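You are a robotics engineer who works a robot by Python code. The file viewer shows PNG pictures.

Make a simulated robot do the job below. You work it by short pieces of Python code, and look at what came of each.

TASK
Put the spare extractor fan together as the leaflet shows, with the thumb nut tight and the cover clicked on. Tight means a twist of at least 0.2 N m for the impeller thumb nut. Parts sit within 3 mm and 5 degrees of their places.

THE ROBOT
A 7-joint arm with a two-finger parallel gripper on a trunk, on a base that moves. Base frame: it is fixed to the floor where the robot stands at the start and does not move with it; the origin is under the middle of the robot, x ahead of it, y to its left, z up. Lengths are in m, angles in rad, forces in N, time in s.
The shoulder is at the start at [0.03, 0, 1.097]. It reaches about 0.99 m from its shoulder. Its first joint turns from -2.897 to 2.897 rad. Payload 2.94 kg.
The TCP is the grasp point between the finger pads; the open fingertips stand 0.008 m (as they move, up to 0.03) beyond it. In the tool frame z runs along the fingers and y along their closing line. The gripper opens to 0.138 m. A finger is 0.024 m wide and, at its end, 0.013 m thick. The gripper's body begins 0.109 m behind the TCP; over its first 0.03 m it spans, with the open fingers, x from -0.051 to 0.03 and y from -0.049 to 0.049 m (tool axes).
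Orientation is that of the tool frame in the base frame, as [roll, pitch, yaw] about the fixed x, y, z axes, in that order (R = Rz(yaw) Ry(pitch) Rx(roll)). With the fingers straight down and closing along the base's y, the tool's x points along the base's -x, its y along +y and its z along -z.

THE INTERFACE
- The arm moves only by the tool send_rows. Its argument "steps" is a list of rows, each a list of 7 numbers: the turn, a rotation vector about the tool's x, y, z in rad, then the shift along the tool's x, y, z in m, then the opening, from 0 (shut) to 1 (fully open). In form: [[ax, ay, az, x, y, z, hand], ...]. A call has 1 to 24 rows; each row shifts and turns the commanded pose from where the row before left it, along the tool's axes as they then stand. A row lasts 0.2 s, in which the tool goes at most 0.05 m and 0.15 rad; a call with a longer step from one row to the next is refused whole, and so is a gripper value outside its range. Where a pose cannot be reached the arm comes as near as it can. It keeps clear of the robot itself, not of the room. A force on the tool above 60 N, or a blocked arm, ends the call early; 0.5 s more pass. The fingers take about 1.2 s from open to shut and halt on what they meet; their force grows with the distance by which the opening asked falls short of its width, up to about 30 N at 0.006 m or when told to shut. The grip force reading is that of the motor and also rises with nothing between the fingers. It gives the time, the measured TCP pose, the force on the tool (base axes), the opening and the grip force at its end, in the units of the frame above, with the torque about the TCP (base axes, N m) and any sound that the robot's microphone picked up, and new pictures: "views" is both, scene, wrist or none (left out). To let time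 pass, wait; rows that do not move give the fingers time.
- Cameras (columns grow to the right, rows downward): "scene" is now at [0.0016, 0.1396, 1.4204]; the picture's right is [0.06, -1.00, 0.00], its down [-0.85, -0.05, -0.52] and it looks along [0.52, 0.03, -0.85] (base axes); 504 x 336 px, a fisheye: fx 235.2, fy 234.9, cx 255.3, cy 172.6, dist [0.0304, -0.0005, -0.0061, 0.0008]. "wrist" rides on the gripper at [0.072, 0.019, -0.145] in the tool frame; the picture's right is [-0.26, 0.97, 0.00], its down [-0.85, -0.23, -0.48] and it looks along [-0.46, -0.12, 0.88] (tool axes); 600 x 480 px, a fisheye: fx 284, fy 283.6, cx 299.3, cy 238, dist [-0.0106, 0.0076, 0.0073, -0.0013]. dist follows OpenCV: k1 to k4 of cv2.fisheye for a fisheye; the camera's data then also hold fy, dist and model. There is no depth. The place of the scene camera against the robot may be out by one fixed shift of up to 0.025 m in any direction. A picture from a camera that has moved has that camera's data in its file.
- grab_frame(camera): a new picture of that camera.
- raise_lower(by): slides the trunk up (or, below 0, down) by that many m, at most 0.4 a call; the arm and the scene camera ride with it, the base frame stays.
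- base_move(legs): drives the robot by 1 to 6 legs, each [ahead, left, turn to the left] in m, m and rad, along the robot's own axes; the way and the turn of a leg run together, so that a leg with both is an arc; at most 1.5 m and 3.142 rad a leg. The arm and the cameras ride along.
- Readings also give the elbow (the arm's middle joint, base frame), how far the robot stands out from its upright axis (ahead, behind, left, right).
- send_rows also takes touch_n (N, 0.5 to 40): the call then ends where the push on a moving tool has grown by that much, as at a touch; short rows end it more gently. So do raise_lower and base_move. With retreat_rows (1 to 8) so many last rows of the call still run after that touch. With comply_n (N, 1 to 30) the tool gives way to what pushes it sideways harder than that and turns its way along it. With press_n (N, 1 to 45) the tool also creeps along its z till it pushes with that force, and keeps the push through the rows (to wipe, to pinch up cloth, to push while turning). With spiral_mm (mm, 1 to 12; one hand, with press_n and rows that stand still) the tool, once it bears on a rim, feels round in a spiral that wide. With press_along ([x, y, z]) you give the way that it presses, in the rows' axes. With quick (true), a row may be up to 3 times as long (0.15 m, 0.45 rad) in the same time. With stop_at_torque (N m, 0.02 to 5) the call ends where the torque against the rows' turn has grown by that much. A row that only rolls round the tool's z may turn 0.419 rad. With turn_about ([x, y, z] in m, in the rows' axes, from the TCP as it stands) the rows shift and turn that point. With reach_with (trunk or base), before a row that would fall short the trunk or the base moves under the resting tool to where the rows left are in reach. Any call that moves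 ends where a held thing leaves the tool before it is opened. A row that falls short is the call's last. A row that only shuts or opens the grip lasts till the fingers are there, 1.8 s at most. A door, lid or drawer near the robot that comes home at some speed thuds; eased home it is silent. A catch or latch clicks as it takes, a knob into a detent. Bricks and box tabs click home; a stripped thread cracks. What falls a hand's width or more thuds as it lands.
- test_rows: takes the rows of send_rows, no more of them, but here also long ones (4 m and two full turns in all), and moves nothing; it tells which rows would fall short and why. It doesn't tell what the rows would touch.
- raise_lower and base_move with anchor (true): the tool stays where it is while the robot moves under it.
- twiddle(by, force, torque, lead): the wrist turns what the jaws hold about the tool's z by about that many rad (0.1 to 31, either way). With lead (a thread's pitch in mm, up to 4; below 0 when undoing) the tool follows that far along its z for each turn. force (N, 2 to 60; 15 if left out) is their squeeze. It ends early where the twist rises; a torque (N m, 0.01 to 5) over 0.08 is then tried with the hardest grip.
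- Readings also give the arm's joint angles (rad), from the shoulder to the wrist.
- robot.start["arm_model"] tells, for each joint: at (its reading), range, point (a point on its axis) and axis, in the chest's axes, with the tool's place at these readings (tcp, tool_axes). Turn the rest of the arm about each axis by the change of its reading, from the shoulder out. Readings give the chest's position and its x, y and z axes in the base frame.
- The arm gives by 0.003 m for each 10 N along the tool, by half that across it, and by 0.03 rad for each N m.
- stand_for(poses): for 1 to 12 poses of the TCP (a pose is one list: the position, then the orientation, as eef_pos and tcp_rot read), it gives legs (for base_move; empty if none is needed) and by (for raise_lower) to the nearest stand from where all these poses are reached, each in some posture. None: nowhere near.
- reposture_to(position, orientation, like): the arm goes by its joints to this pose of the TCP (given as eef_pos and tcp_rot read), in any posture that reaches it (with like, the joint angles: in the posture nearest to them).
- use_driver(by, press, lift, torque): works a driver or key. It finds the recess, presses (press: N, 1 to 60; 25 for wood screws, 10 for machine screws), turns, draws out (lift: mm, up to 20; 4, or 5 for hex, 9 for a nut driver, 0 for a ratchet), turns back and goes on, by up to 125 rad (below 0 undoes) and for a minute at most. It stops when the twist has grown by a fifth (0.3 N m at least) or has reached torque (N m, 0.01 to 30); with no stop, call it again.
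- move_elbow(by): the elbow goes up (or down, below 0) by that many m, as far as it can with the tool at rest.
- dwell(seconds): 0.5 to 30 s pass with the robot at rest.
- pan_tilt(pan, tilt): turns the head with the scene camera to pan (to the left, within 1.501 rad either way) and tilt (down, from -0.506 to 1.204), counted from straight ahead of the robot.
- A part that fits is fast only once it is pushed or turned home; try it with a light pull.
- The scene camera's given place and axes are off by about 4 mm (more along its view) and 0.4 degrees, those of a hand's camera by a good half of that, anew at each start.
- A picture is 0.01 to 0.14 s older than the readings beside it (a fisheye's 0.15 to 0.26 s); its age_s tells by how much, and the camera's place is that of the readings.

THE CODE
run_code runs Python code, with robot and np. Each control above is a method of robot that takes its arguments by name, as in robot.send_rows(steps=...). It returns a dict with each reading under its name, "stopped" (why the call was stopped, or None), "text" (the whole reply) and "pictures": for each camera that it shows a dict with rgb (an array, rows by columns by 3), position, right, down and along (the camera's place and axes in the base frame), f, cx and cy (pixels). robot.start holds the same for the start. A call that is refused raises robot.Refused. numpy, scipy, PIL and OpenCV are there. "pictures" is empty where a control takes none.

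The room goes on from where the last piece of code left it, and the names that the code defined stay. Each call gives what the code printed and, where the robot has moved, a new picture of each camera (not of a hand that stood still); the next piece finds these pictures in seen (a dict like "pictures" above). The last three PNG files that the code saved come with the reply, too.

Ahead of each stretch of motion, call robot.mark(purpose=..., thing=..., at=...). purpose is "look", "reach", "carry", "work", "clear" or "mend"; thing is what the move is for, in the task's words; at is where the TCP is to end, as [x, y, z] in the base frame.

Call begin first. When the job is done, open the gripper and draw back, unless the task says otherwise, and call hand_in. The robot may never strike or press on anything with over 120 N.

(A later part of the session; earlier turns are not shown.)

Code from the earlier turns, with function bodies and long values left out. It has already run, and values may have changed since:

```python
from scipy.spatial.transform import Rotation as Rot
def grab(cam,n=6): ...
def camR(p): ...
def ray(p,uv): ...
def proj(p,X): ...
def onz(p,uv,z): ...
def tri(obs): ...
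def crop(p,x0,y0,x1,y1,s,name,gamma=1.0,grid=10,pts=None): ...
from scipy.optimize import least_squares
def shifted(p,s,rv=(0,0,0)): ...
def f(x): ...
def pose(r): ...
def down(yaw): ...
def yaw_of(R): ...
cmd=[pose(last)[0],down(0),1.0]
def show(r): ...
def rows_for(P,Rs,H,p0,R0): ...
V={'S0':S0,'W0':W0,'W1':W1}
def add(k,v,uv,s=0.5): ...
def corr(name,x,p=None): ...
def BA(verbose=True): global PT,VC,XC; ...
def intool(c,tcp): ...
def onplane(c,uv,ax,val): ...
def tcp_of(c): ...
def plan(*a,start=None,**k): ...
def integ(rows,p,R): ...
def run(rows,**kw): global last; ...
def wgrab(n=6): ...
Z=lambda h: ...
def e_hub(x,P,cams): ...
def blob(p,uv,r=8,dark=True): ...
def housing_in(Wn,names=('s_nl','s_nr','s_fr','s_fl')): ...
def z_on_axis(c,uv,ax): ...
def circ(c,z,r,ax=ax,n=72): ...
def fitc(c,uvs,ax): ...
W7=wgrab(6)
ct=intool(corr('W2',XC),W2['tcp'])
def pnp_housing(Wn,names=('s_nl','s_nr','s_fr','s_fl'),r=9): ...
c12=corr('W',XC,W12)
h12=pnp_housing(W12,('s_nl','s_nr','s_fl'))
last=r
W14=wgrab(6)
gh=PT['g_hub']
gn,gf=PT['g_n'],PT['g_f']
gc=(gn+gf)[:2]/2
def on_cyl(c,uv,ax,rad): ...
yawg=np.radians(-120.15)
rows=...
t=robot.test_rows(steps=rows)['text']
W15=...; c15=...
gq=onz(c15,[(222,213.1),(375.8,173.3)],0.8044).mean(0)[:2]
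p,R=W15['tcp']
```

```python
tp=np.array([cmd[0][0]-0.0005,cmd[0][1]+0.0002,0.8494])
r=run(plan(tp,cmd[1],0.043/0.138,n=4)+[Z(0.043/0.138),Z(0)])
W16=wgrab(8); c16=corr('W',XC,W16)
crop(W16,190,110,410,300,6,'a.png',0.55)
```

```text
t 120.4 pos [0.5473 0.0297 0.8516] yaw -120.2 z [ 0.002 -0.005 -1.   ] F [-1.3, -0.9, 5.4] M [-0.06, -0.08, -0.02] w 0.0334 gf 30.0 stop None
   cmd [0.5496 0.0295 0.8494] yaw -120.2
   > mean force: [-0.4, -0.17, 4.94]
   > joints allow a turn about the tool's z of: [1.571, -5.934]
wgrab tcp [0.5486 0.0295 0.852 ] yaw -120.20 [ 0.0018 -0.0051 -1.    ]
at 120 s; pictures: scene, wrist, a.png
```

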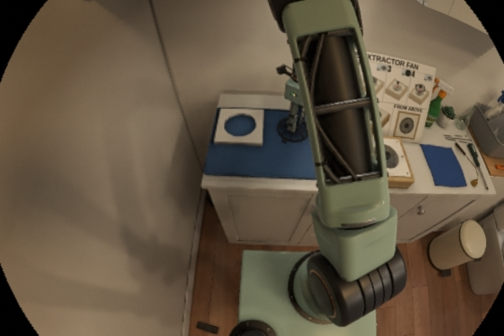

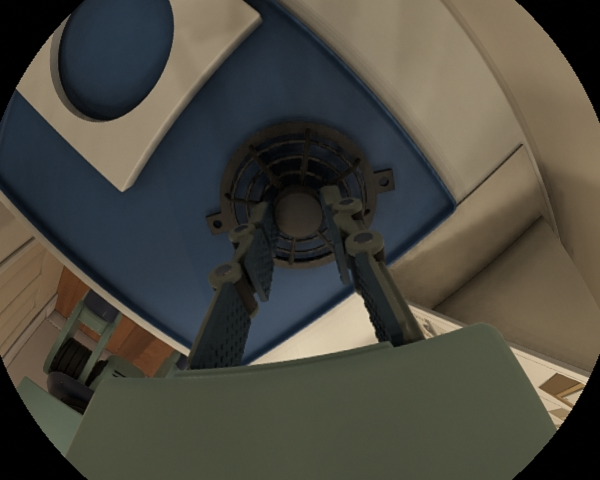

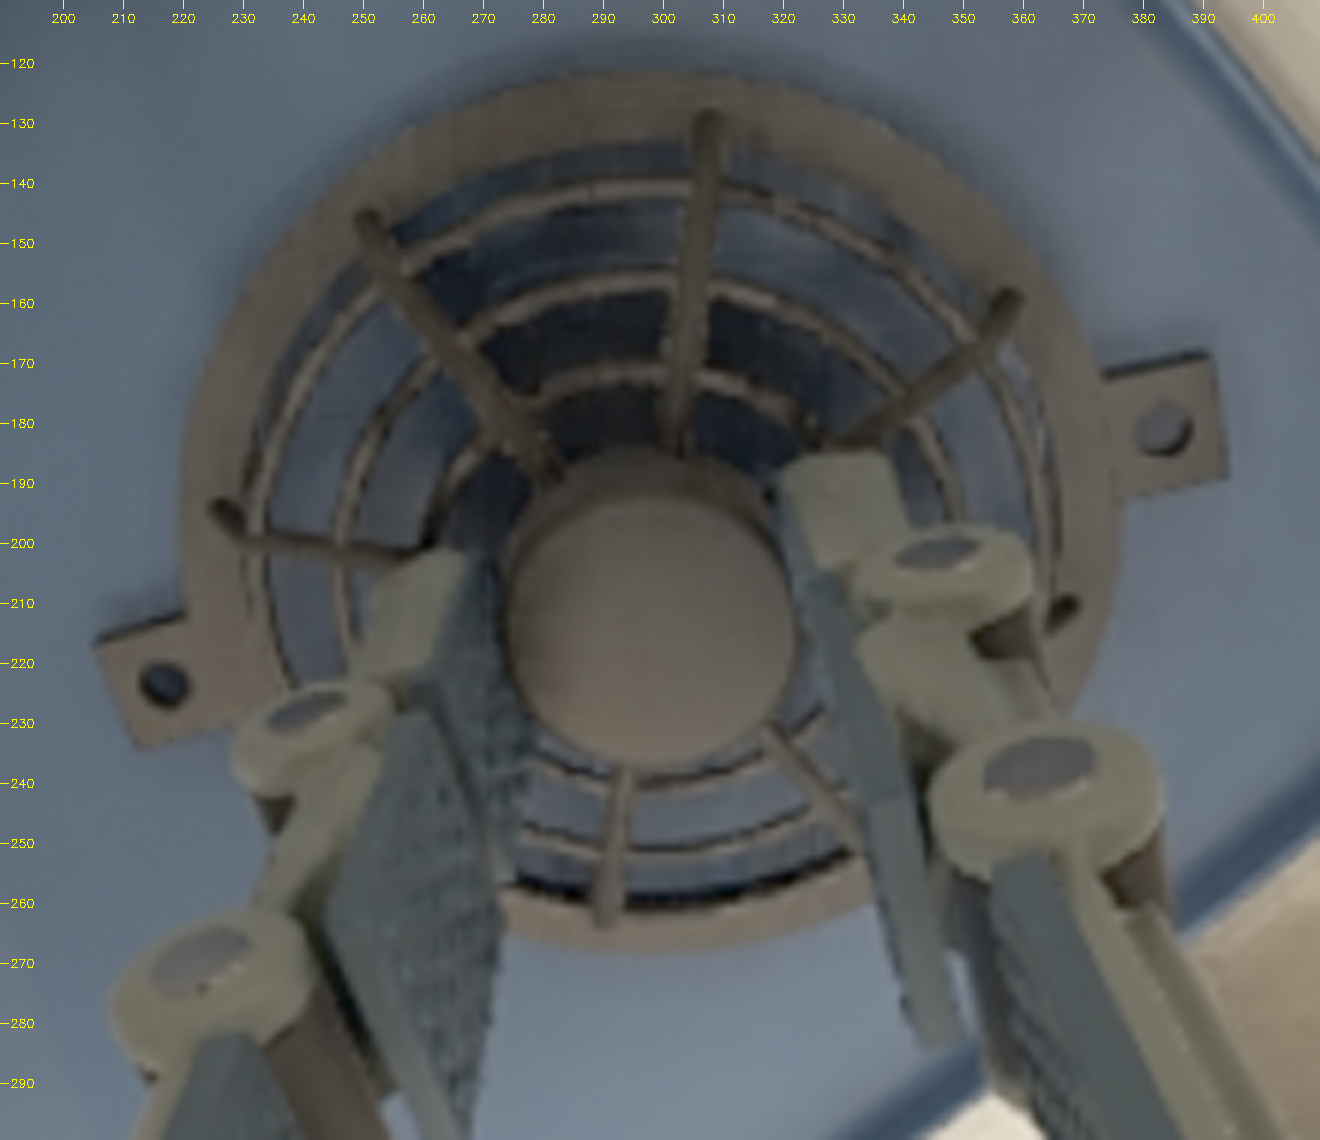

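```python
hq=onplane(ct,[(216.8,223.6),(383.5,180.7)],2,0.0474); print(hq,hq.mean(0),np.linalg.norm(hq[1]-hq[0]),np.degrees(np.arctan2(hq[1,0]-hq[0,0],hq[1,1]-hq[0,1])))
tp=np.array([0.4222,-0.2667,0.921])
rows=plan(tp,down(0),via=[[0.55,0.029,0.95],[0.45,0.03,0.955],[0.422,-0.16,0.96],[0.422,-0.266,0.955]],rspan=(0.08,0.92),n=21)+[Z(0)]*2
p,R=cmd[0],cmd[1]
for w_ in rows:
    p,R=integ([w_],p,R)
    a=np.linspace(0,6.28,40); E=np.c_[p[0]+0.073*np.cos(a),p[1]+0.073*np.sin(a)]; lx=0.542+(p[2]-0.05-0.791)*0.478
    cl=np.hypot(np.maximum(lx-E[:,0],0),np.maximum(E[:,1]+0.058,0)).min()
    print(p.round(3),round(np.degrees(yaw_of(R))),round(np.linalg.norm(w_[:3]),3),cl.round(3))
t=robot.test_rows(steps=rows)['text']; print(len(rows),t)
if t.startswith('every') and max(np.linalg.norm(w_[:3]) for w_ in rows)<0.15:
    robot.mark(purpose='carry',thing='fan guard',at=[0.4222,-0.2667,0.902])
    r=run(rows)
    W17=wgrab(8); c17=corr('W',XC,W17)
    crop(W17,180,100,420,300,6,'a.png',0.7)
```

```text
[[-0.00020607 -0.06510387  0.0474    ]
 [ 0.00022399  0.06397857  0.0474    ]] [ 8.96293091e-06 -5.62651702e-04  4.74000000e-02] 0.12908316290998978 0.19088818732990365
[0.549 0.029 0.858] -120 0.0 0.015
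[0.547 0.029 0.874] -120 0.0 0.015
[0.54  0.027 0.894] -115 0.083 0.017
[0.529 0.022 0.911] -108 0.129 0.021
[0.516 0.013 0.924] -101 0.129 0.024
[0.503 0.    0.933] -93 0.129 0.029
[ 0.49  -0.015  0.94 ] -86 0.129 0.036
[ 0.479 -0.032  0.945] -79 0.129 0.043
[ 0.469 -0.05   0.948] -71 0.129 0.051
[ 0.461 -0.069  0.95 ] -64 0.129 0.06
[ 0.454 -0.088  0.952] -56 0.129 0.068
[ 0.447 -0.108  0.952] -49 0.129 0.075
[ 0.441 -0.128  0.953] -42 0.129 0.081
[ 0.437 -0.149  0.952] -34 0.129 0.086
[ 0.432 -0.169  0.952] -27 0.129 0.089
[ 0.429 -0.19   0.95 ] -20 0.129 0.092
[ 0.426 -0.21   0.948] -12 0.129 0.094
[ 0.424 -0.231  0.944] -5 0.129 0.094
[ 0.423 -0.25   0.938] 0 0.083 0.093
[ 0.422 -0.264  0.929] 0 0.0 0.089
[ 0.422 -0.267  0.921] 0 0.0 0.085
[ 0.422 -0.267  0.921] 0 0.0 0.085
[ 0.422 -0.267  0.921] 0 0.0 0.085
23 every row is in reach
t 125.1 pos [ 0.4221 -0.2664  0.9217] yaw -0.1 z [-0.001 -0.004 -1.   ] F [0.1, -0.3, 0.4] M [0.0, 0.0, -0.01] w 0.0334 gf 29.7 stop None
   cmd [ 0.4222 -0.2667  0.921 ] yaw 0.0
   > mean force: [-0.06, -0.09, -0.68]
   > joints allow a turn about the tool's z of: [4.363, -3.316]
wgrab tcp [ 0.4224 -0.2663  0.9221] yaw -0.10 [ 0.0011 -0.0052 -1.    ]
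at 125 s; pictures: scene, wrist, a.png
```

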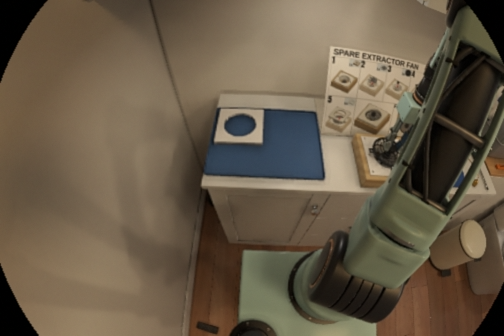

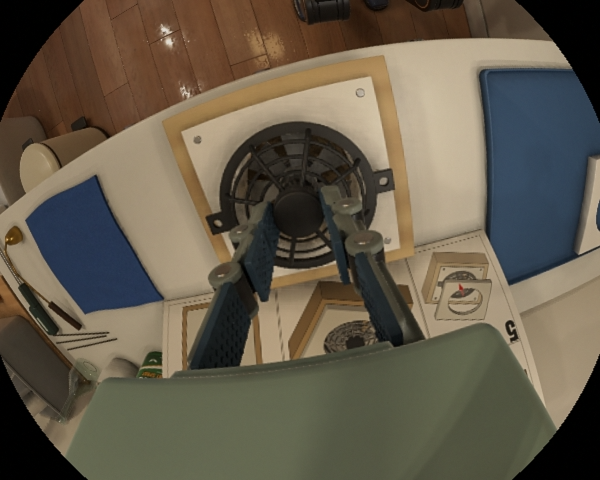

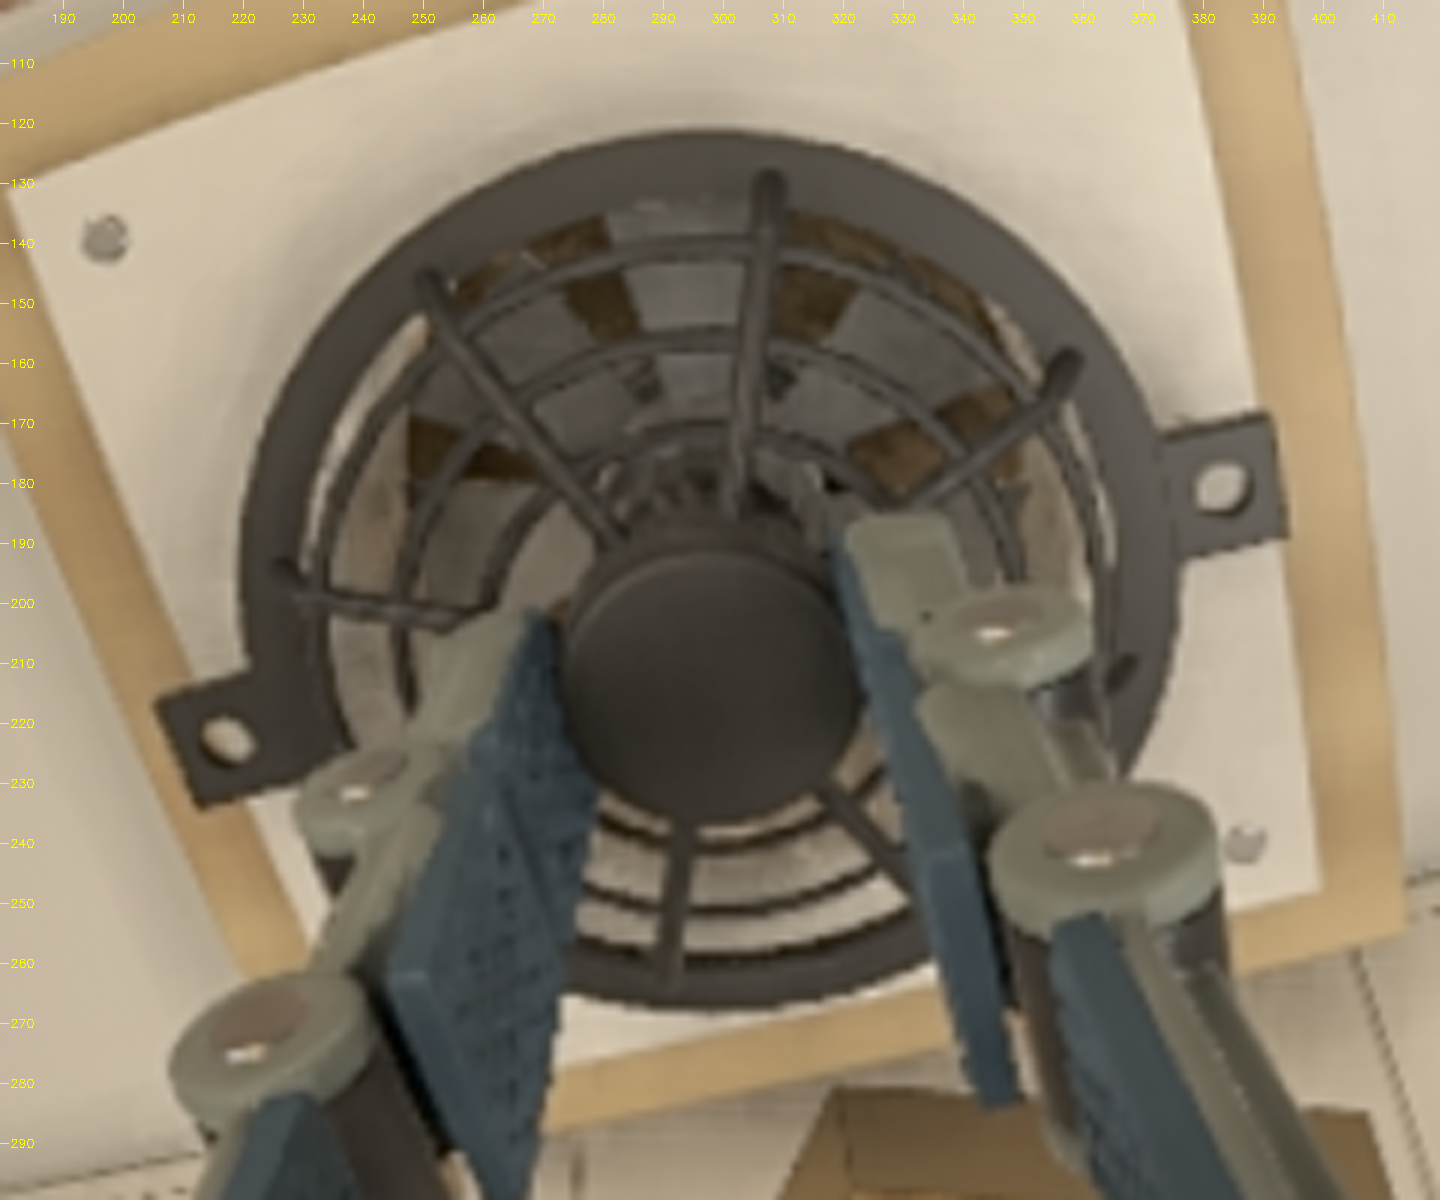

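```python
h17=pnp_housing(W17,('s_nl','s_nr','s_fl'),r=7)
# pins from two earlier views, in the housing's frame
def rel(c,h):
    q=dict(c); Rr=Rot.from_euler('z',-h[3]); q['position']=Rr.apply(c['position']-h[:3])
    for k in('right','down','along'): q[k]=Rr.apply(c[k])
    return q
h7=pnp_housing(W7); c7=corr('W',XC,W7); h1=np.r_[np.mean([PT[k] for k in('s_nl','s_nr','s_fr','s_fl')],0),0]
pl=tri([(rel(c7,h7),(388.8,166.2)),(rel(VC['W1'],h1),(35.3,289.8)),(rel(VC['W2'],h1),(10.3,314.3))]); print('left pin top',pl)
print('right pin top',onz(rel(c12,h12),[(227,257.5)],pl[0][2]), 'pin dia',np.linalg.norm(np.diff(onz(rel(c7,h7),[(384.4,166.2),(393.3,166.2)],pl[0][2]),axis=0)))
crop(W17,200,205,240,240,20,'a.png',0.7,grid=5); crop(W17,365,162,405,197,20,'b.png',0.7,grid=5)
for z in (0.0458,0.0474):
    hq=onplane(ct,[(217.3,223.3),(383.5,180.6)],2,z); p,R=W17['tcp']; print((p+R.apply(hq)-h17[:3]).round(4))
```

```text
screws centre [ 0.4217 -0.2679  0.8516] yaw -0.68 res [-0.9  1.3 -0.4 -1.1  1.3 -0.1]
screws centre [ 0.4224 -0.2671  0.8529] yaw -0.01 res [ 0.2  0.2 -0.4 -0.   0.3 -0.  -0.2 -0.1]
left pin top (array([-0.00033919,  0.06373923,  0.00717381]), [array([-0.39, -0.28]), array([ 0.44, -0.28]), array([-0.37,  0.53])])
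right pin top [[-0.000721   -0.06271842  0.00717381]] pin dia 0.005469278825183126
[[ 0.0002 -0.0626  0.025 ]
 [ 0.      0.065   0.0244]]
[[ 0.0008 -0.0633  0.0234]
 [ 0.0006  0.0653  0.0228]]
at 125 s; pictures: a.png, b.png
```

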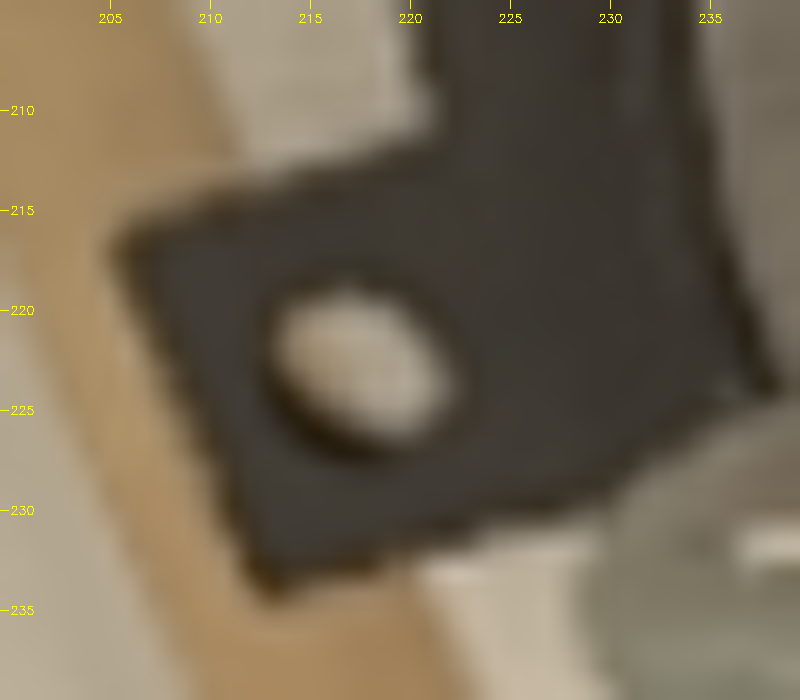

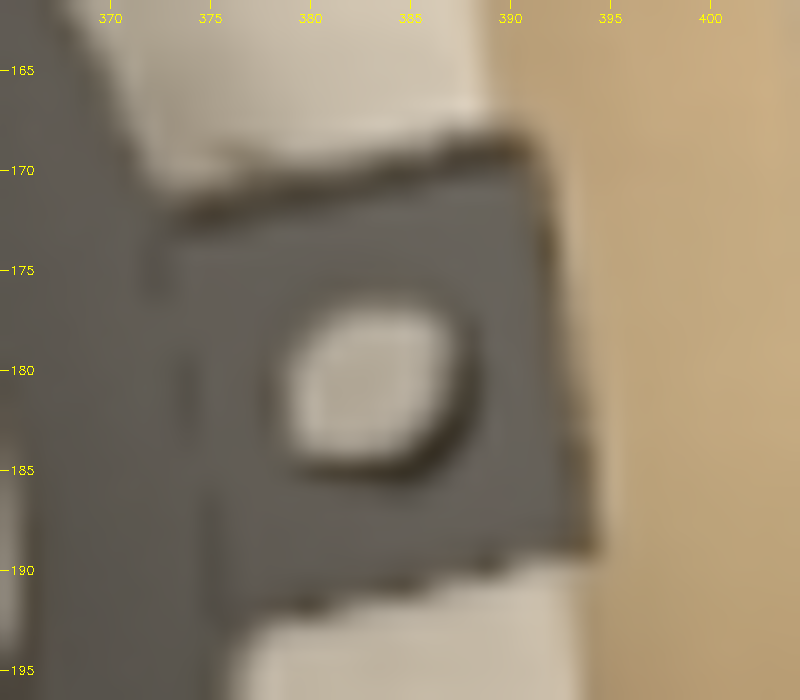

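```python
LM={'s_nl':(-.064,.064,0),'s_nr':(-.064,-.064,0),'s_fr':(.064,-.064,0),'s_fl':(.064,.064,0),'pl_nl':(-.075,.075,-.0003),'pl_nr':(-.075,-.075,-.0003),'pl_fr':(.075,-.075,-.0003),'pl_fl':(.075,.075,-.0003),
'w_nl':(-.09,.09,-.004),'w_nr':(-.09,-.09,-.004),'w_fr':(.09,-.09,-.004),'w_fl':(.09,.09,-.004)}
def pnp(c,d,LM=LM):
    L=np.array([LM[k] for k in d]); uv=np.array([d[k] for k in d])
    o=least_squares(lambda x:(proj(c,Rot.from_euler('z',x[3]).apply(L)+x[:3])-uv).ravel(),[0.422,-0.266,0.8526,0],x_scale=0.001)
    print('centre',o.x[:3].round(4),'yaw %.2f'%np.degrees(o.x[3]),'res',o.fun.round(1)); return o.x
h17=pnp(c17,dict(s_nl=blob(W17,(360,92.5),8),s_nr=blob(W17,(197,139.3),8),s_fl=(387,240),pl_fl=(400,247.8),pl_nr=(180.5,131.2)))
for z in (0.0458,0.0474):
    hq=onplane(ct,[(217.1,223.3),(383.5,181.0)],2,z); p,R=W17['tcp']; print((p+R.apply(hq)-h17[:3]).round(4))
```

```text
centre [ 0.4216 -0.2663  0.8534] yaw 0.11 res [ 0.1 -0.1 -0.1 -0.1  0.2  0.3 -0.3 -0.3  0.1  0.2]
[[ 0.0002 -0.0643  0.0232]
 [ 0.0004  0.0634  0.0226]]
[[ 0.0008 -0.065   0.0216]
 [ 0.001   0.0637  0.021 ]]
at 125 s; pictures: none, as the robot has not moved
```

```python
t0=cmd[0]+[-0.0004,0.0004,0]
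Ps=[np.r_[t0[:2],z] for z in np.arange(0.918,0.895,-0.0025)]
r=run(rows_for(Ps,[cmd[1]]*len(Ps),[0]*len(Ps),cmd[0],cmd[1]),touch_n=4)
W18=wgrab(8); c18=corr('W',XC,W18)
crop(W18,180,100,420,300,6,'a.png',0.7)
```

```text
t 127.2 pos [ 0.4213 -0.2651  0.903 ] yaw -0.0 z [-0.001 -0.004 -1.   ] F [-0.5, -0.6, 0.7] M [0.04, 0.01, 0.07] w 0.0334 gf 30.2 stop stopped in row 8: the force on the tool changed by as much as was asked; the commanded pose now lies on the row's line, as far along as the tool got
   cmd [ 0.4213 -0.2651  0.903 ] yaw -0.0
   > joints allow a turn about the tool's z of: [4.363, -3.316]
   > stopped in row 8: the force on the tool changed by as much as was asked; the commanded pose now lies on the row's line, as far along as the tool got
wgrab tcp [ 0.4226 -0.2661  0.9048] yaw -0.13 [ 2.0e-04 -4.8e-03 -1.0e+00]
at 127 s; pictures: scene, wrist, a.png
```

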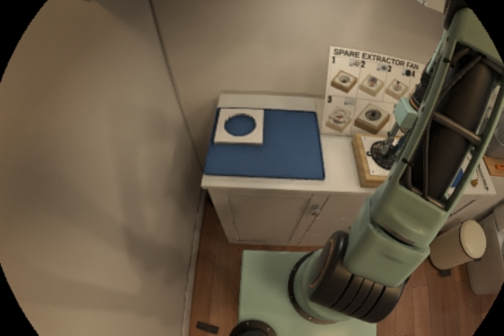

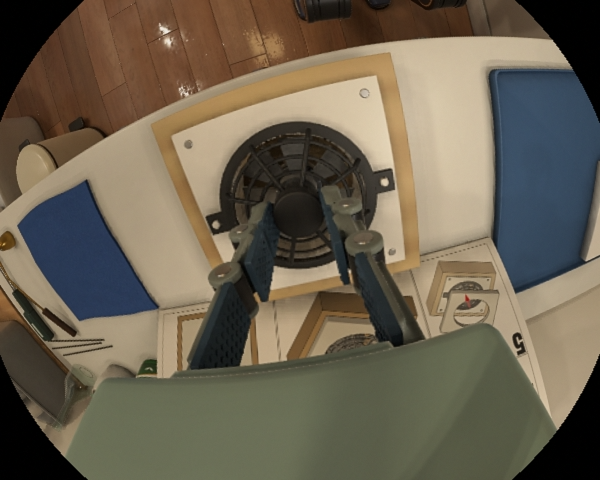

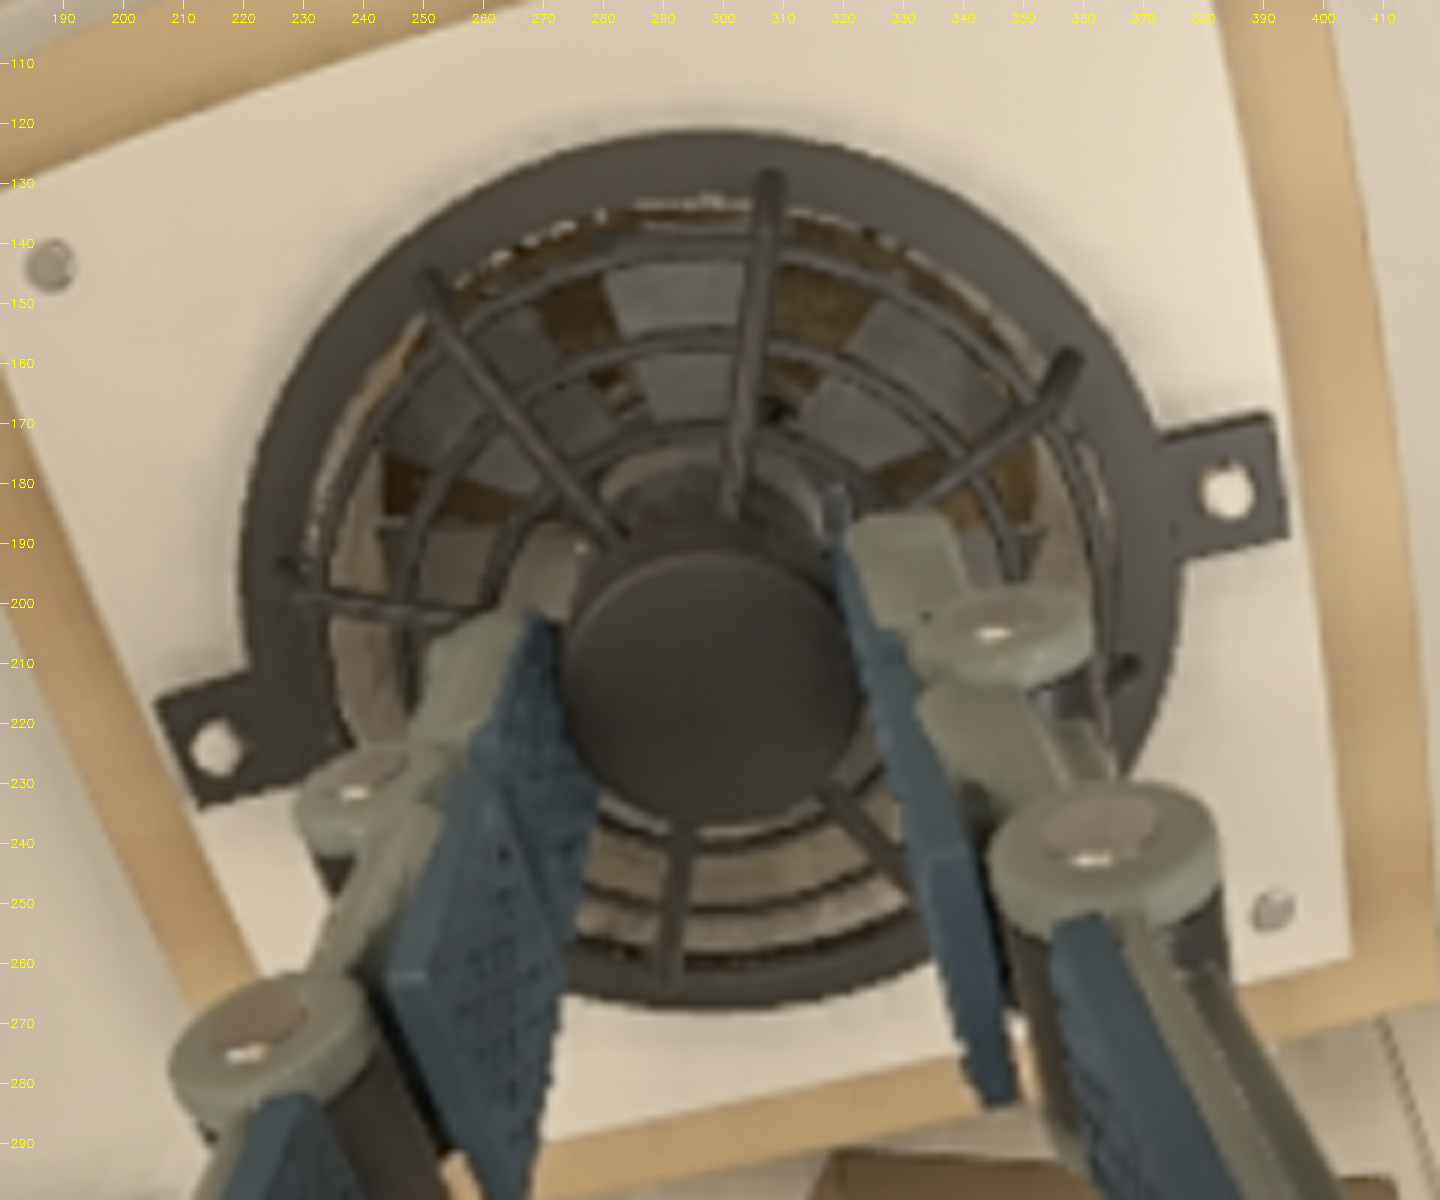

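```python
h18=pnp(c18,dict(s_nl=blob(W18,(364.5,93),8),s_nr=blob(W18,(188,143.7),8),s_fl=(391.6,251.2),pl_fl=(404.8,259)))
for z in (0.0458,0.0474):
    hq=onplane(ct,[(217.1,223.3),(383.5,181.0)],2,z); p,R=W18['tcp']; print((p+R.apply(hq)-h18[:3]).round(4))
for z in (0.006,0.008): print(onz(rel(c18,h18),[(215.4,224),(384.2,181.7)],z).round(4))
# cover
V['W15']=W15
for k,uv in dict(cov_nr=(132.8,183),cov_nl=(28,82.3),cov_fr=(260.3,21.5),cov_nr_b=(142,177.5),g_n=(222,213.1),g_f=(375.8,173.3),g_hub=(297,203.2)).items(): add(k,'W15',uv,0.7)
BA(False); print(XC.round(4))
for k in ('cov_nl','cov_nr','cov_fr','cov_fl','cov_nr_b','cov_nl_b','g_n','tip','pl_nl','wood_nl'): print(k,PT[k].round(4))
zc=PT['cov_nl'][2]
H={'W1':[(340.6,297),(343,281),(352,268),(365,257.5),(375,252),(345,312),(355,322),(377,327),(395,324.5),(438,278)],'W2':[(353.3,333),(357,315),(368,302),(381,293),(416,278),(432,276.5),(450,280),(460,289),(465.3,305),(461,322)],'W15':[(65.8,60),(68,35),(76,13),(70,88),(85,109),(110,118.7),(135,113.3),(160,94),(178,63),(183,33),(178,7)]}
for n,uvs in H.items():
    q=onz(VC[n],uvs,zc); o=least_squares(lambda x:np.linalg.norm(q[:,:2]-x[:2],axis=1)-x[2],[0.55,0.21,0.05]); print(n,o.x.round(4),o.fun.round(4))
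    if n=='W15': print('lip bottom',[least_squares(lambda x:np.linalg.norm(onz(VC[n],[uv],x[0])[:,:2]-o.x[:2],axis=1)-o.x[2],[0.81]).x.round(4) for uv in [(73,60),(76,35),(85,13),(77,88)]])
```

```text
centre [ 0.422  -0.2671  0.8541] yaw 0.03 res [ 0.3  0.1 -0.2  0.1  0.   0.1 -0.2 -0.4]
[[-0.0001 -0.0633  0.0052]
 [ 0.0002  0.0644  0.0046]]
[[ 0.0005 -0.064   0.0036]
 [ 0.0007  0.0647  0.003 ]]
[[-0.0003 -0.0645  0.006 ]
 [ 0.0003  0.0645  0.006 ]]
[[-0.001  -0.0636  0.008 ]
 [-0.0004  0.064   0.008 ]]
[-0.0003 -0.0001  0.0006 -0.004   0.0002 -0.0004 -0.0027 -0.0084 -0.0108
  0.0029  0.002  -0.0073]
cov_nl [0.4695 0.2922 0.8184]
cov_nr [0.4687 0.1358 0.818 ]
cov_fr [0.6242 0.1357 0.8184]
cov_fl [0.6245 0.2922 0.8184]
cov_nr_b [0.4686 0.136  0.8022]
cov_nl_b [0.4695 0.2929 0.8022]
g_n [0.494  0.0611 0.8044]
tip [ 0.4204 -0.266   0.8577]
pl_nl [ 0.3456 -0.1907  0.8518]
wood_nl [ 0.3314 -0.1765  0.8481]
W1 [0.5471 0.2137 0.0558] [-0.0007  0.0005  0.0002 -0.0002 -0.0001 -0.0002  0.0007 -0.0001 -0.0003
  0.0001]
W2 [0.5479 0.2138 0.0566] [-0.0011  0.0011  0.0007 -0.0005 -0.0002 -0.0001  0.0003 -0.0004 -0.0001
  0.0004]
W15 [0.5469 0.2151 0.0569] [-0.002   0.0001  0.0023 -0.0005 -0.0001  0.0003  0.0005  0.0007  0.0003
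 -0.0006 -0.001 ]
lip bottom [array([0.8069]), array([0.8085]), array([0.8107]), array([0.8088])]
at 127 s; pictures: none, as the robot has not moved
```

```python
cmd[0]=np.array([t0[0],t0[1],0.9035]); cmd[1]=down(0)
robot.mark(purpose='clear',thing='fan guard',at=[0.422,-0.266,0.92])
ho=0.046/0.138
r=run([Z(ho)]+rows_for([cmd[0]+[0,0,0.012]],[cmd[1]],[ho],cmd[0],cmd[1]))
W19=wgrab(4)
robot.mark(purpose='reach',thing='cover',at=[0.5467,0.1475,0.841])
r=run(plan([0.5467,0.1475,0.864],down(0),ho,via=[[0.424,-0.25,0.96],[0.52,0.12,0.95]])+[Z(ho)]*2)
W20=wgrab(8); c20=corr('W',XC,W20)
CC=np.array([PT[k] for k in('cov_nl','cov_nr','cov_fr','cov_fl')])
crop(W20,220,50,520,350,4,'a.png',0.8,grid=20,pts=np.r_[proj(c20,CC),circ(c20,0.8183,0.056,CC.mean(0)[:2],72)])
crop(W19,180,100,420,300,5,'b.png',0.7)
```

```text
t 128.3 pos [ 0.422  -0.2641  0.9157] yaw -0.0 z [-0.001 -0.004 -1.   ] F [0.2, -0.7, 0.1] M [0.0, 0.01, 0.03] w 0.0457 gf 0.0 stop None
   cmd [ 0.4218 -0.2663  0.9155] yaw -0.0
   > joints allow a turn about the tool's z of: [4.363, -3.316]
wgrab tcp [ 0.4234 -0.2638  0.916 ] yaw -0.10 [ 0.0031 -0.0041 -1.    ]
t 131.7 pos [0.5475 0.1476 0.863 ] yaw -0.1 z [-0.002 -0.004 -1.   ] F [-0.1, 0.5, 0.5] M [0.03, 0.02, 0.01] w 0.0457 gf 0.0 stop None
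   cmd [0.5467 0.1475 0.864 ] yaw -0.0
   > mean force: [0.18, 0.65, 0.05]
   > joints allow a turn about the tool's z of: [3.491, -4.014]
wgrab tcp [0.5488 0.1482 0.8634] yaw -0.12 [ 8.0e-04 -4.6e-03 -1.0e+00]
at 132 s; pictures: scene, wrist, a.png, b.png
```

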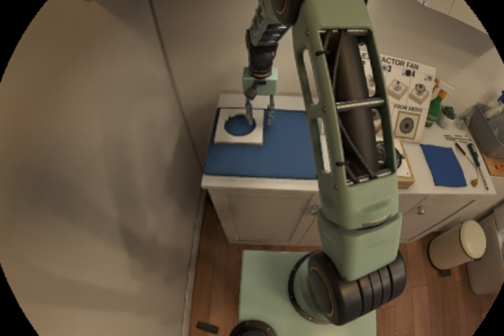

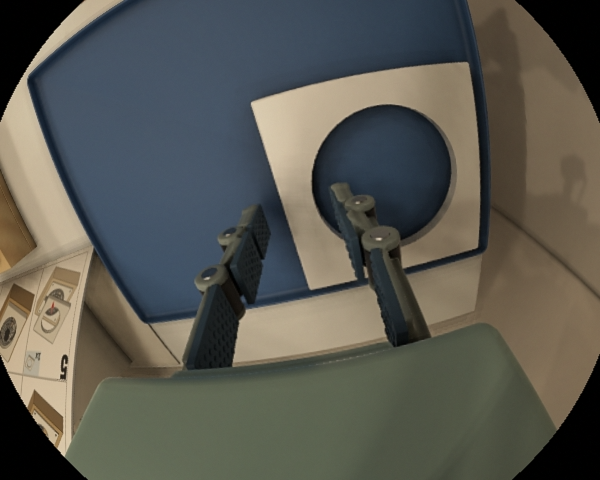

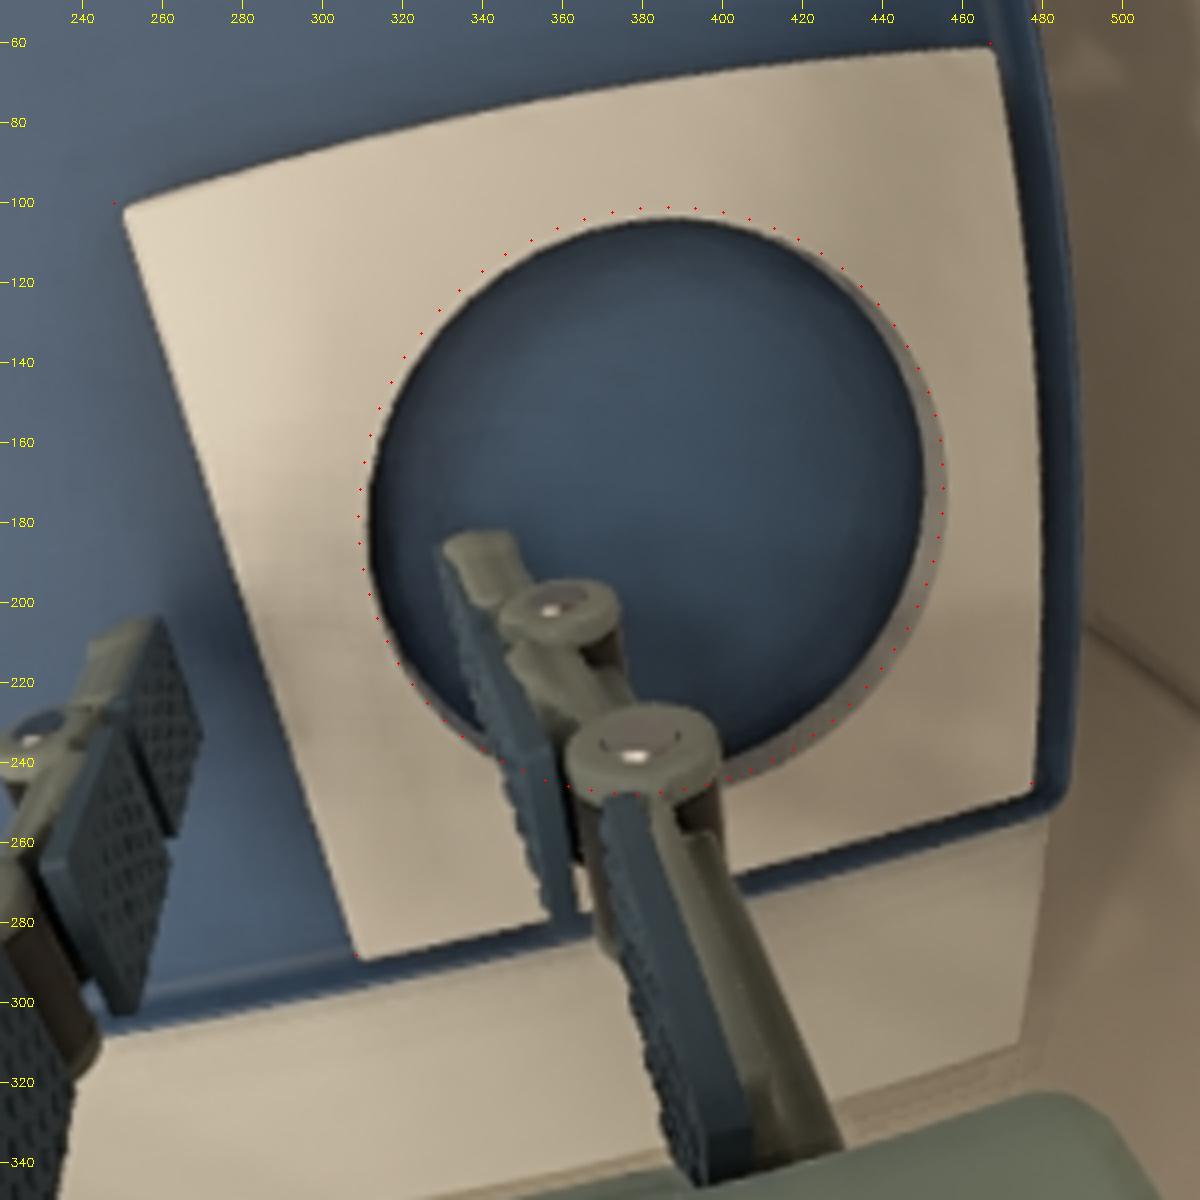

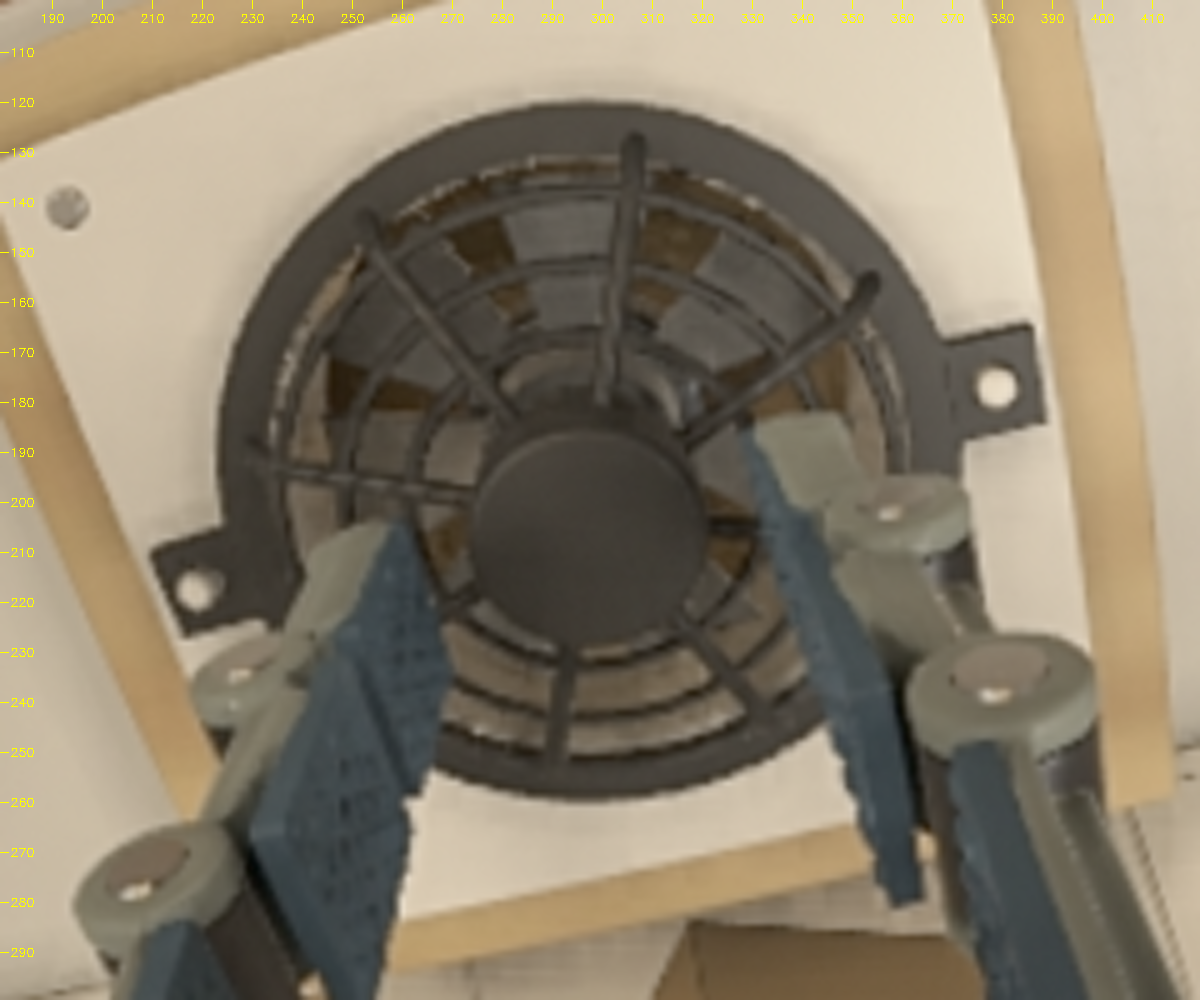

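```python
from scipy.ndimage import map_coordinates, gaussian_filter
def edge_pts(Wn,c,X,Nrm,sign,rng=4,minc=12,chan=None):
    g=Wn['frgb'][...,0] if chan is None else chan
    uv=proj(c,X); n=proj(c,X+Nrm*0.001)-uv; out=[];ok=[]
    # image normal from tangent
    T=np.cross(Nrm,[0,0,1.]); t=proj(c,X+T*0.001)-uv; t/=np.linalg.norm(t,axis=1)[:,None]
    nn=np.c_[-t[:,1],t[:,0]]; nn*=np.sign((nn*n).sum(1))[:,None]
    s=np.arange(-rng,rng+0.01,0.1)
    for a,b,tt in zip(uv,nn,t):
        pr=np.mean([map_coordinates(g,[a[1]+s*b[1]+k*tt[1],a[0]+s*b[0]+k*tt[0]],order=3,prefilter=False) for k in(-1.5,0,1.5)],0)
        d=np.gradient(pr,s)*sign; i=d.argmax()
        out.append(a+s[i]*b); ok.append(d[i]>minc and 2<i<len(s)-3)
    return np.array(out),np.array(ok)
A=0.078;RH=0.055
def cover_model(A=A,RH=RH):
    X=[];N=[];K=[]
    for t in np.linspace(-0.07,0.07,15): X.append([-A,t,0]);N.append([-1,0,0]);K.append('near')
    for t in np.linspace(-0.07,0.07,15): X.append([t,A,0]);N.append([0,1,0]);K.append('left')
    for t in np.r_[np.linspace(-0.07,-0.05,3),np.linspace(0.02,0.07,6)]: X.append([A,t,0]);N.append([1,0,0]);K.append('far')
    for t in np.r_[np.linspace(-0.07,-0.025,6),np.linspace(0.055,0.07,3)]: X.append([t,-A,0]);N.append([0,-1,0]);K.append('right')
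    for a in np.radians(np.arange(120,261,8)): X.append([RH*np.cos(a),RH*np.sin(a),0]);N.append([-np.cos(a),-np.sin(a),0]);K.append('hole')
    return np.array(X,float),np.array(N,float),np.array(K)
def fit_cover(Wn,c,x0,free,use=None,name=None,rng=4,minc=12):
    x=np.array(x0,float) # x y z rx ry rz A RH
    for it in range(2):
        X,N,K=cover_model(x[6],x[7]); Rm=Rot.from_rotvec(x[3:6])
        uv,ok=edge_pts(Wn,c,Rm.apply(X)+x[:3],Rm.apply(N),-1,rng if it==0 else 2,minc)
        if use: ok&=np.isin(K,use)
        uv,K2,N2=uv[ok],K[ok],N[ok]; d=ray(c,uv)
        def res(y):
            z=x.copy(); z[free]=y; Rm=Rot.from_rotvec(z[3:6]); o=Rm.inv().apply(c['position']-z[:3]); dd=Rm.inv().apply(d)
            q=o+dd*(-o[2]/dd[:,2])[:,None]
            return 1000*np.where(K2=='hole',np.hypot(q[:,0],q[:,1])-z[7],(q*N2).sum(1)-z[6])
        o=least_squares(res,x[free],x_scale=0.001,loss='soft_l1',f_scale=0.2); x[free]=o.x
    print('cover',x[:3].round(4),'rot deg',np.degrees(x[3:6]).round(2),'A,RH',x[6:].round(4),'n',ok.sum(),{k:(int((K2==k).sum()),round(float(o.fun[K2==k].mean()),2),round(float(o.fun[K2==k].std()),2)) for k in set(K2)})
    if name: crop(Wn,220,30,540,350,4,name,0.8,grid=20,pts=uv)
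    return x
xc=fit_cover(W20,c20,[0.5475,0.2152,0.8183,0,0,0,0.078,0.055],[0,1,5,6,7],name='a.png')
xc6=fit_cover(W20,c20,xc,[0,1,2,3,4,5,7])
p,R=W20['tcp']; gy=xc[1]-(xc[6]+np.sqrt(xc[7]**2-0.012**2))/2
print('grip point',xc[0],gy,'minus tcp',xc[0]-p[0],gy-p[1],'width',xc[6]-np.sqrt(xc[7]**2-0.012**2))
```

```text
cover [0.5484 0.2146 0.8183] rot deg [ 0.    0.   -0.15] A,RH [0.0783 0.0557] n 66 {np.str_('near'): (15, 0.0, 0.05), np.str_('far'): (9, -0.02, 0.12), np.str_('hole'): (18, 0.02, 0.2), np.str_('right'): (9, 0.04, 0.07), np.str_('left'): (15, -0.02, 0.1)}
cover [0.5484 0.2146 0.8182] rot deg [ 0.05 -0.07 -0.14] A,RH [0.0783 0.0557] n 66 {np.str_('near'): (15, 0.0, 0.06), np.str_('far'): (9, -0.02, 0.11), np.str_('hole'): (18, 0.02, 0.2), np.str_('right'): (9, 0.05, 0.09), np.str_('left'): (15, -0.02, 0.08)}
grip point 0.5484182878754191 0.1482767700971069 minus tcp -0.0003629362680678261 8.456432293085792e-05 width 0.023918463046073223
at 132 s; pictures: a.png
```

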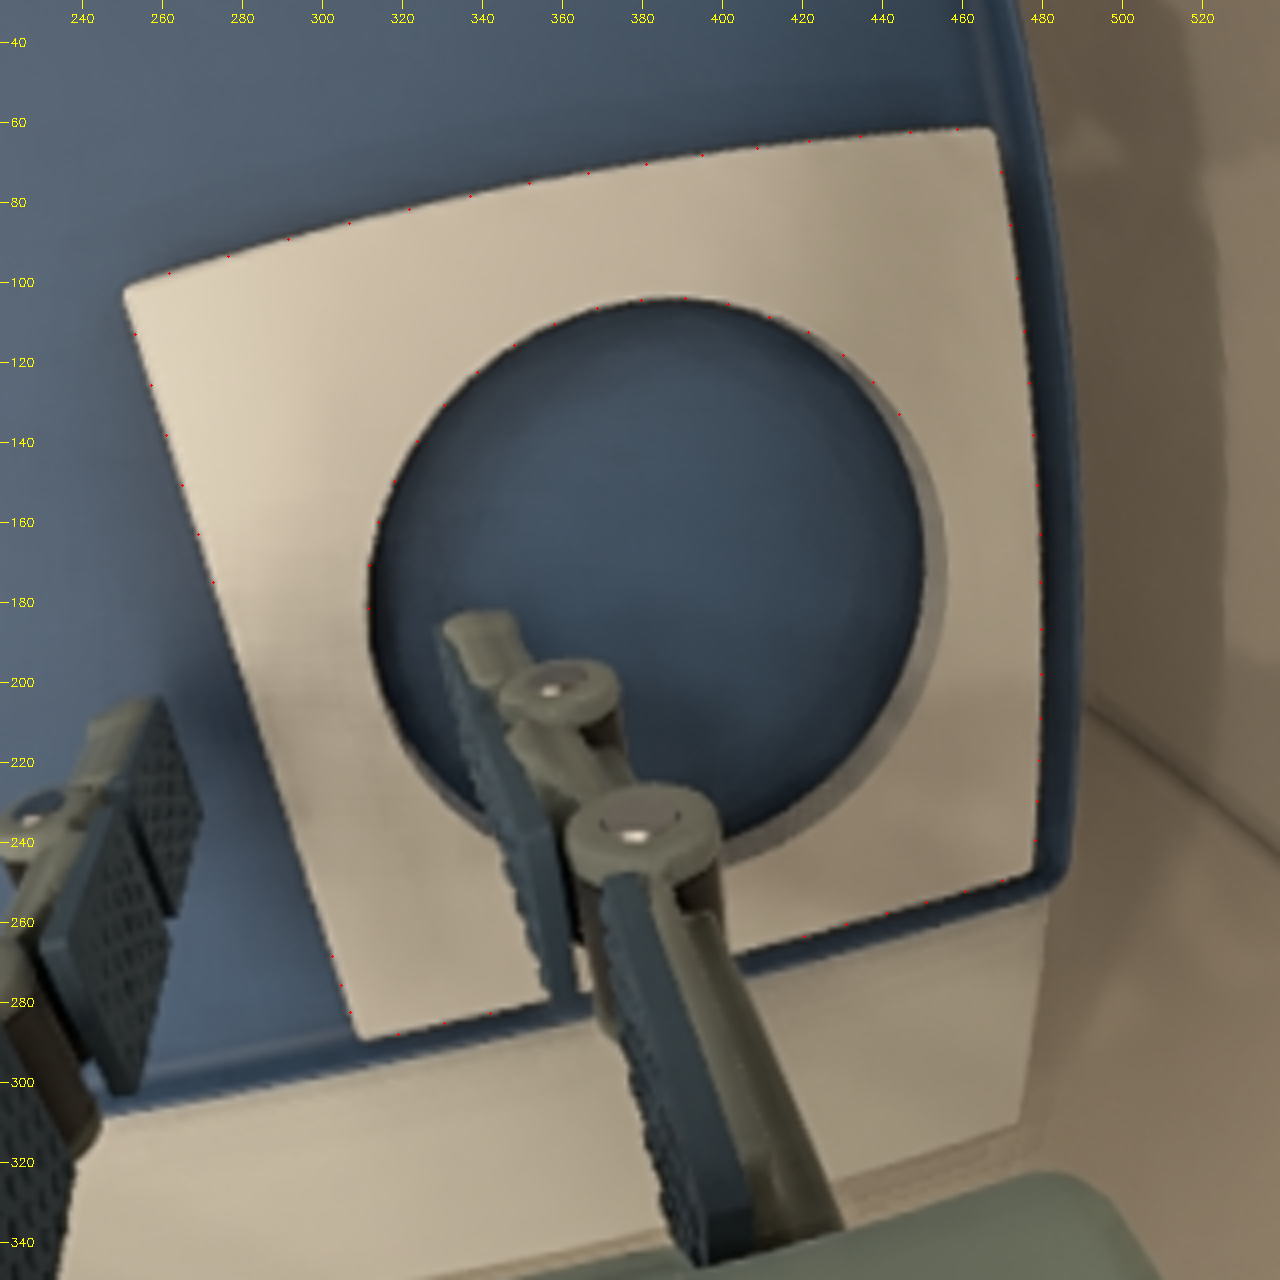

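```python
r=run(plan([cmd[0][0]+0.0003,cmd[0][1],0.8402],cmd[1],0.035/0.138,n=4)+[Z(0.035/0.138),Z(0)])
W21=wgrab(8); c21=corr('W',XC,W21)
x21=fit_cover(W21,c21,xc,[0,1,2,3,4,5],name='a.png')
def in_hand(Wn,x):
    p,R=Wn['tcp']; Rd=down(0)
    pr=Rd.apply(R.inv().apply(x[:3]-p)); Rr=Rd*R.inv()*Rot.from_rotvec(x[3:6])
    print('in hand (yaw-0 axes)',pr.round(4),np.degrees(Rr.as_rotvec()).round(2)); return pr,Rr
ih=in_hand(W21,x21)
```

```text
t 133.5 pos [0.5491 0.1479 0.8395] yaw -0.0 z [-0.002 -0.006 -1.   ] F [0.2, 0.2, 1.3] M [-0.03, 0.01, 0.05] w 0.024 gf 30.2 stop None
   cmd [0.547  0.1475 0.8402] yaw -0.0
   > mean force: [0.02, 0.15, 0.05]
   > joints allow a turn about the tool's z of: [3.491, -4.014]
wgrab tcp [0.5492 0.1484 0.8404] yaw -0.06 [-0.0012 -0.0048 -1.    ]
cover [0.5481 0.2145 0.8188] rot deg [ 0.04  0.11 -0.31] A,RH [0.0783 0.0557] n 66 {np.str_('near'): (15, 0.01, 0.04), np.str_('far'): (9, -0.03, 0.09), np.str_('hole'): (18, 0.03, 0.21), np.str_('right'): (9, 0.06, 0.08), np.str_('left'): (15, -0.01, 0.1)}
in hand (yaw-0 axes) [-0.0012  0.0662 -0.0213] [ 0.31  0.05 -0.25]
at 134 s; pictures: scene, wrist, a.png
```

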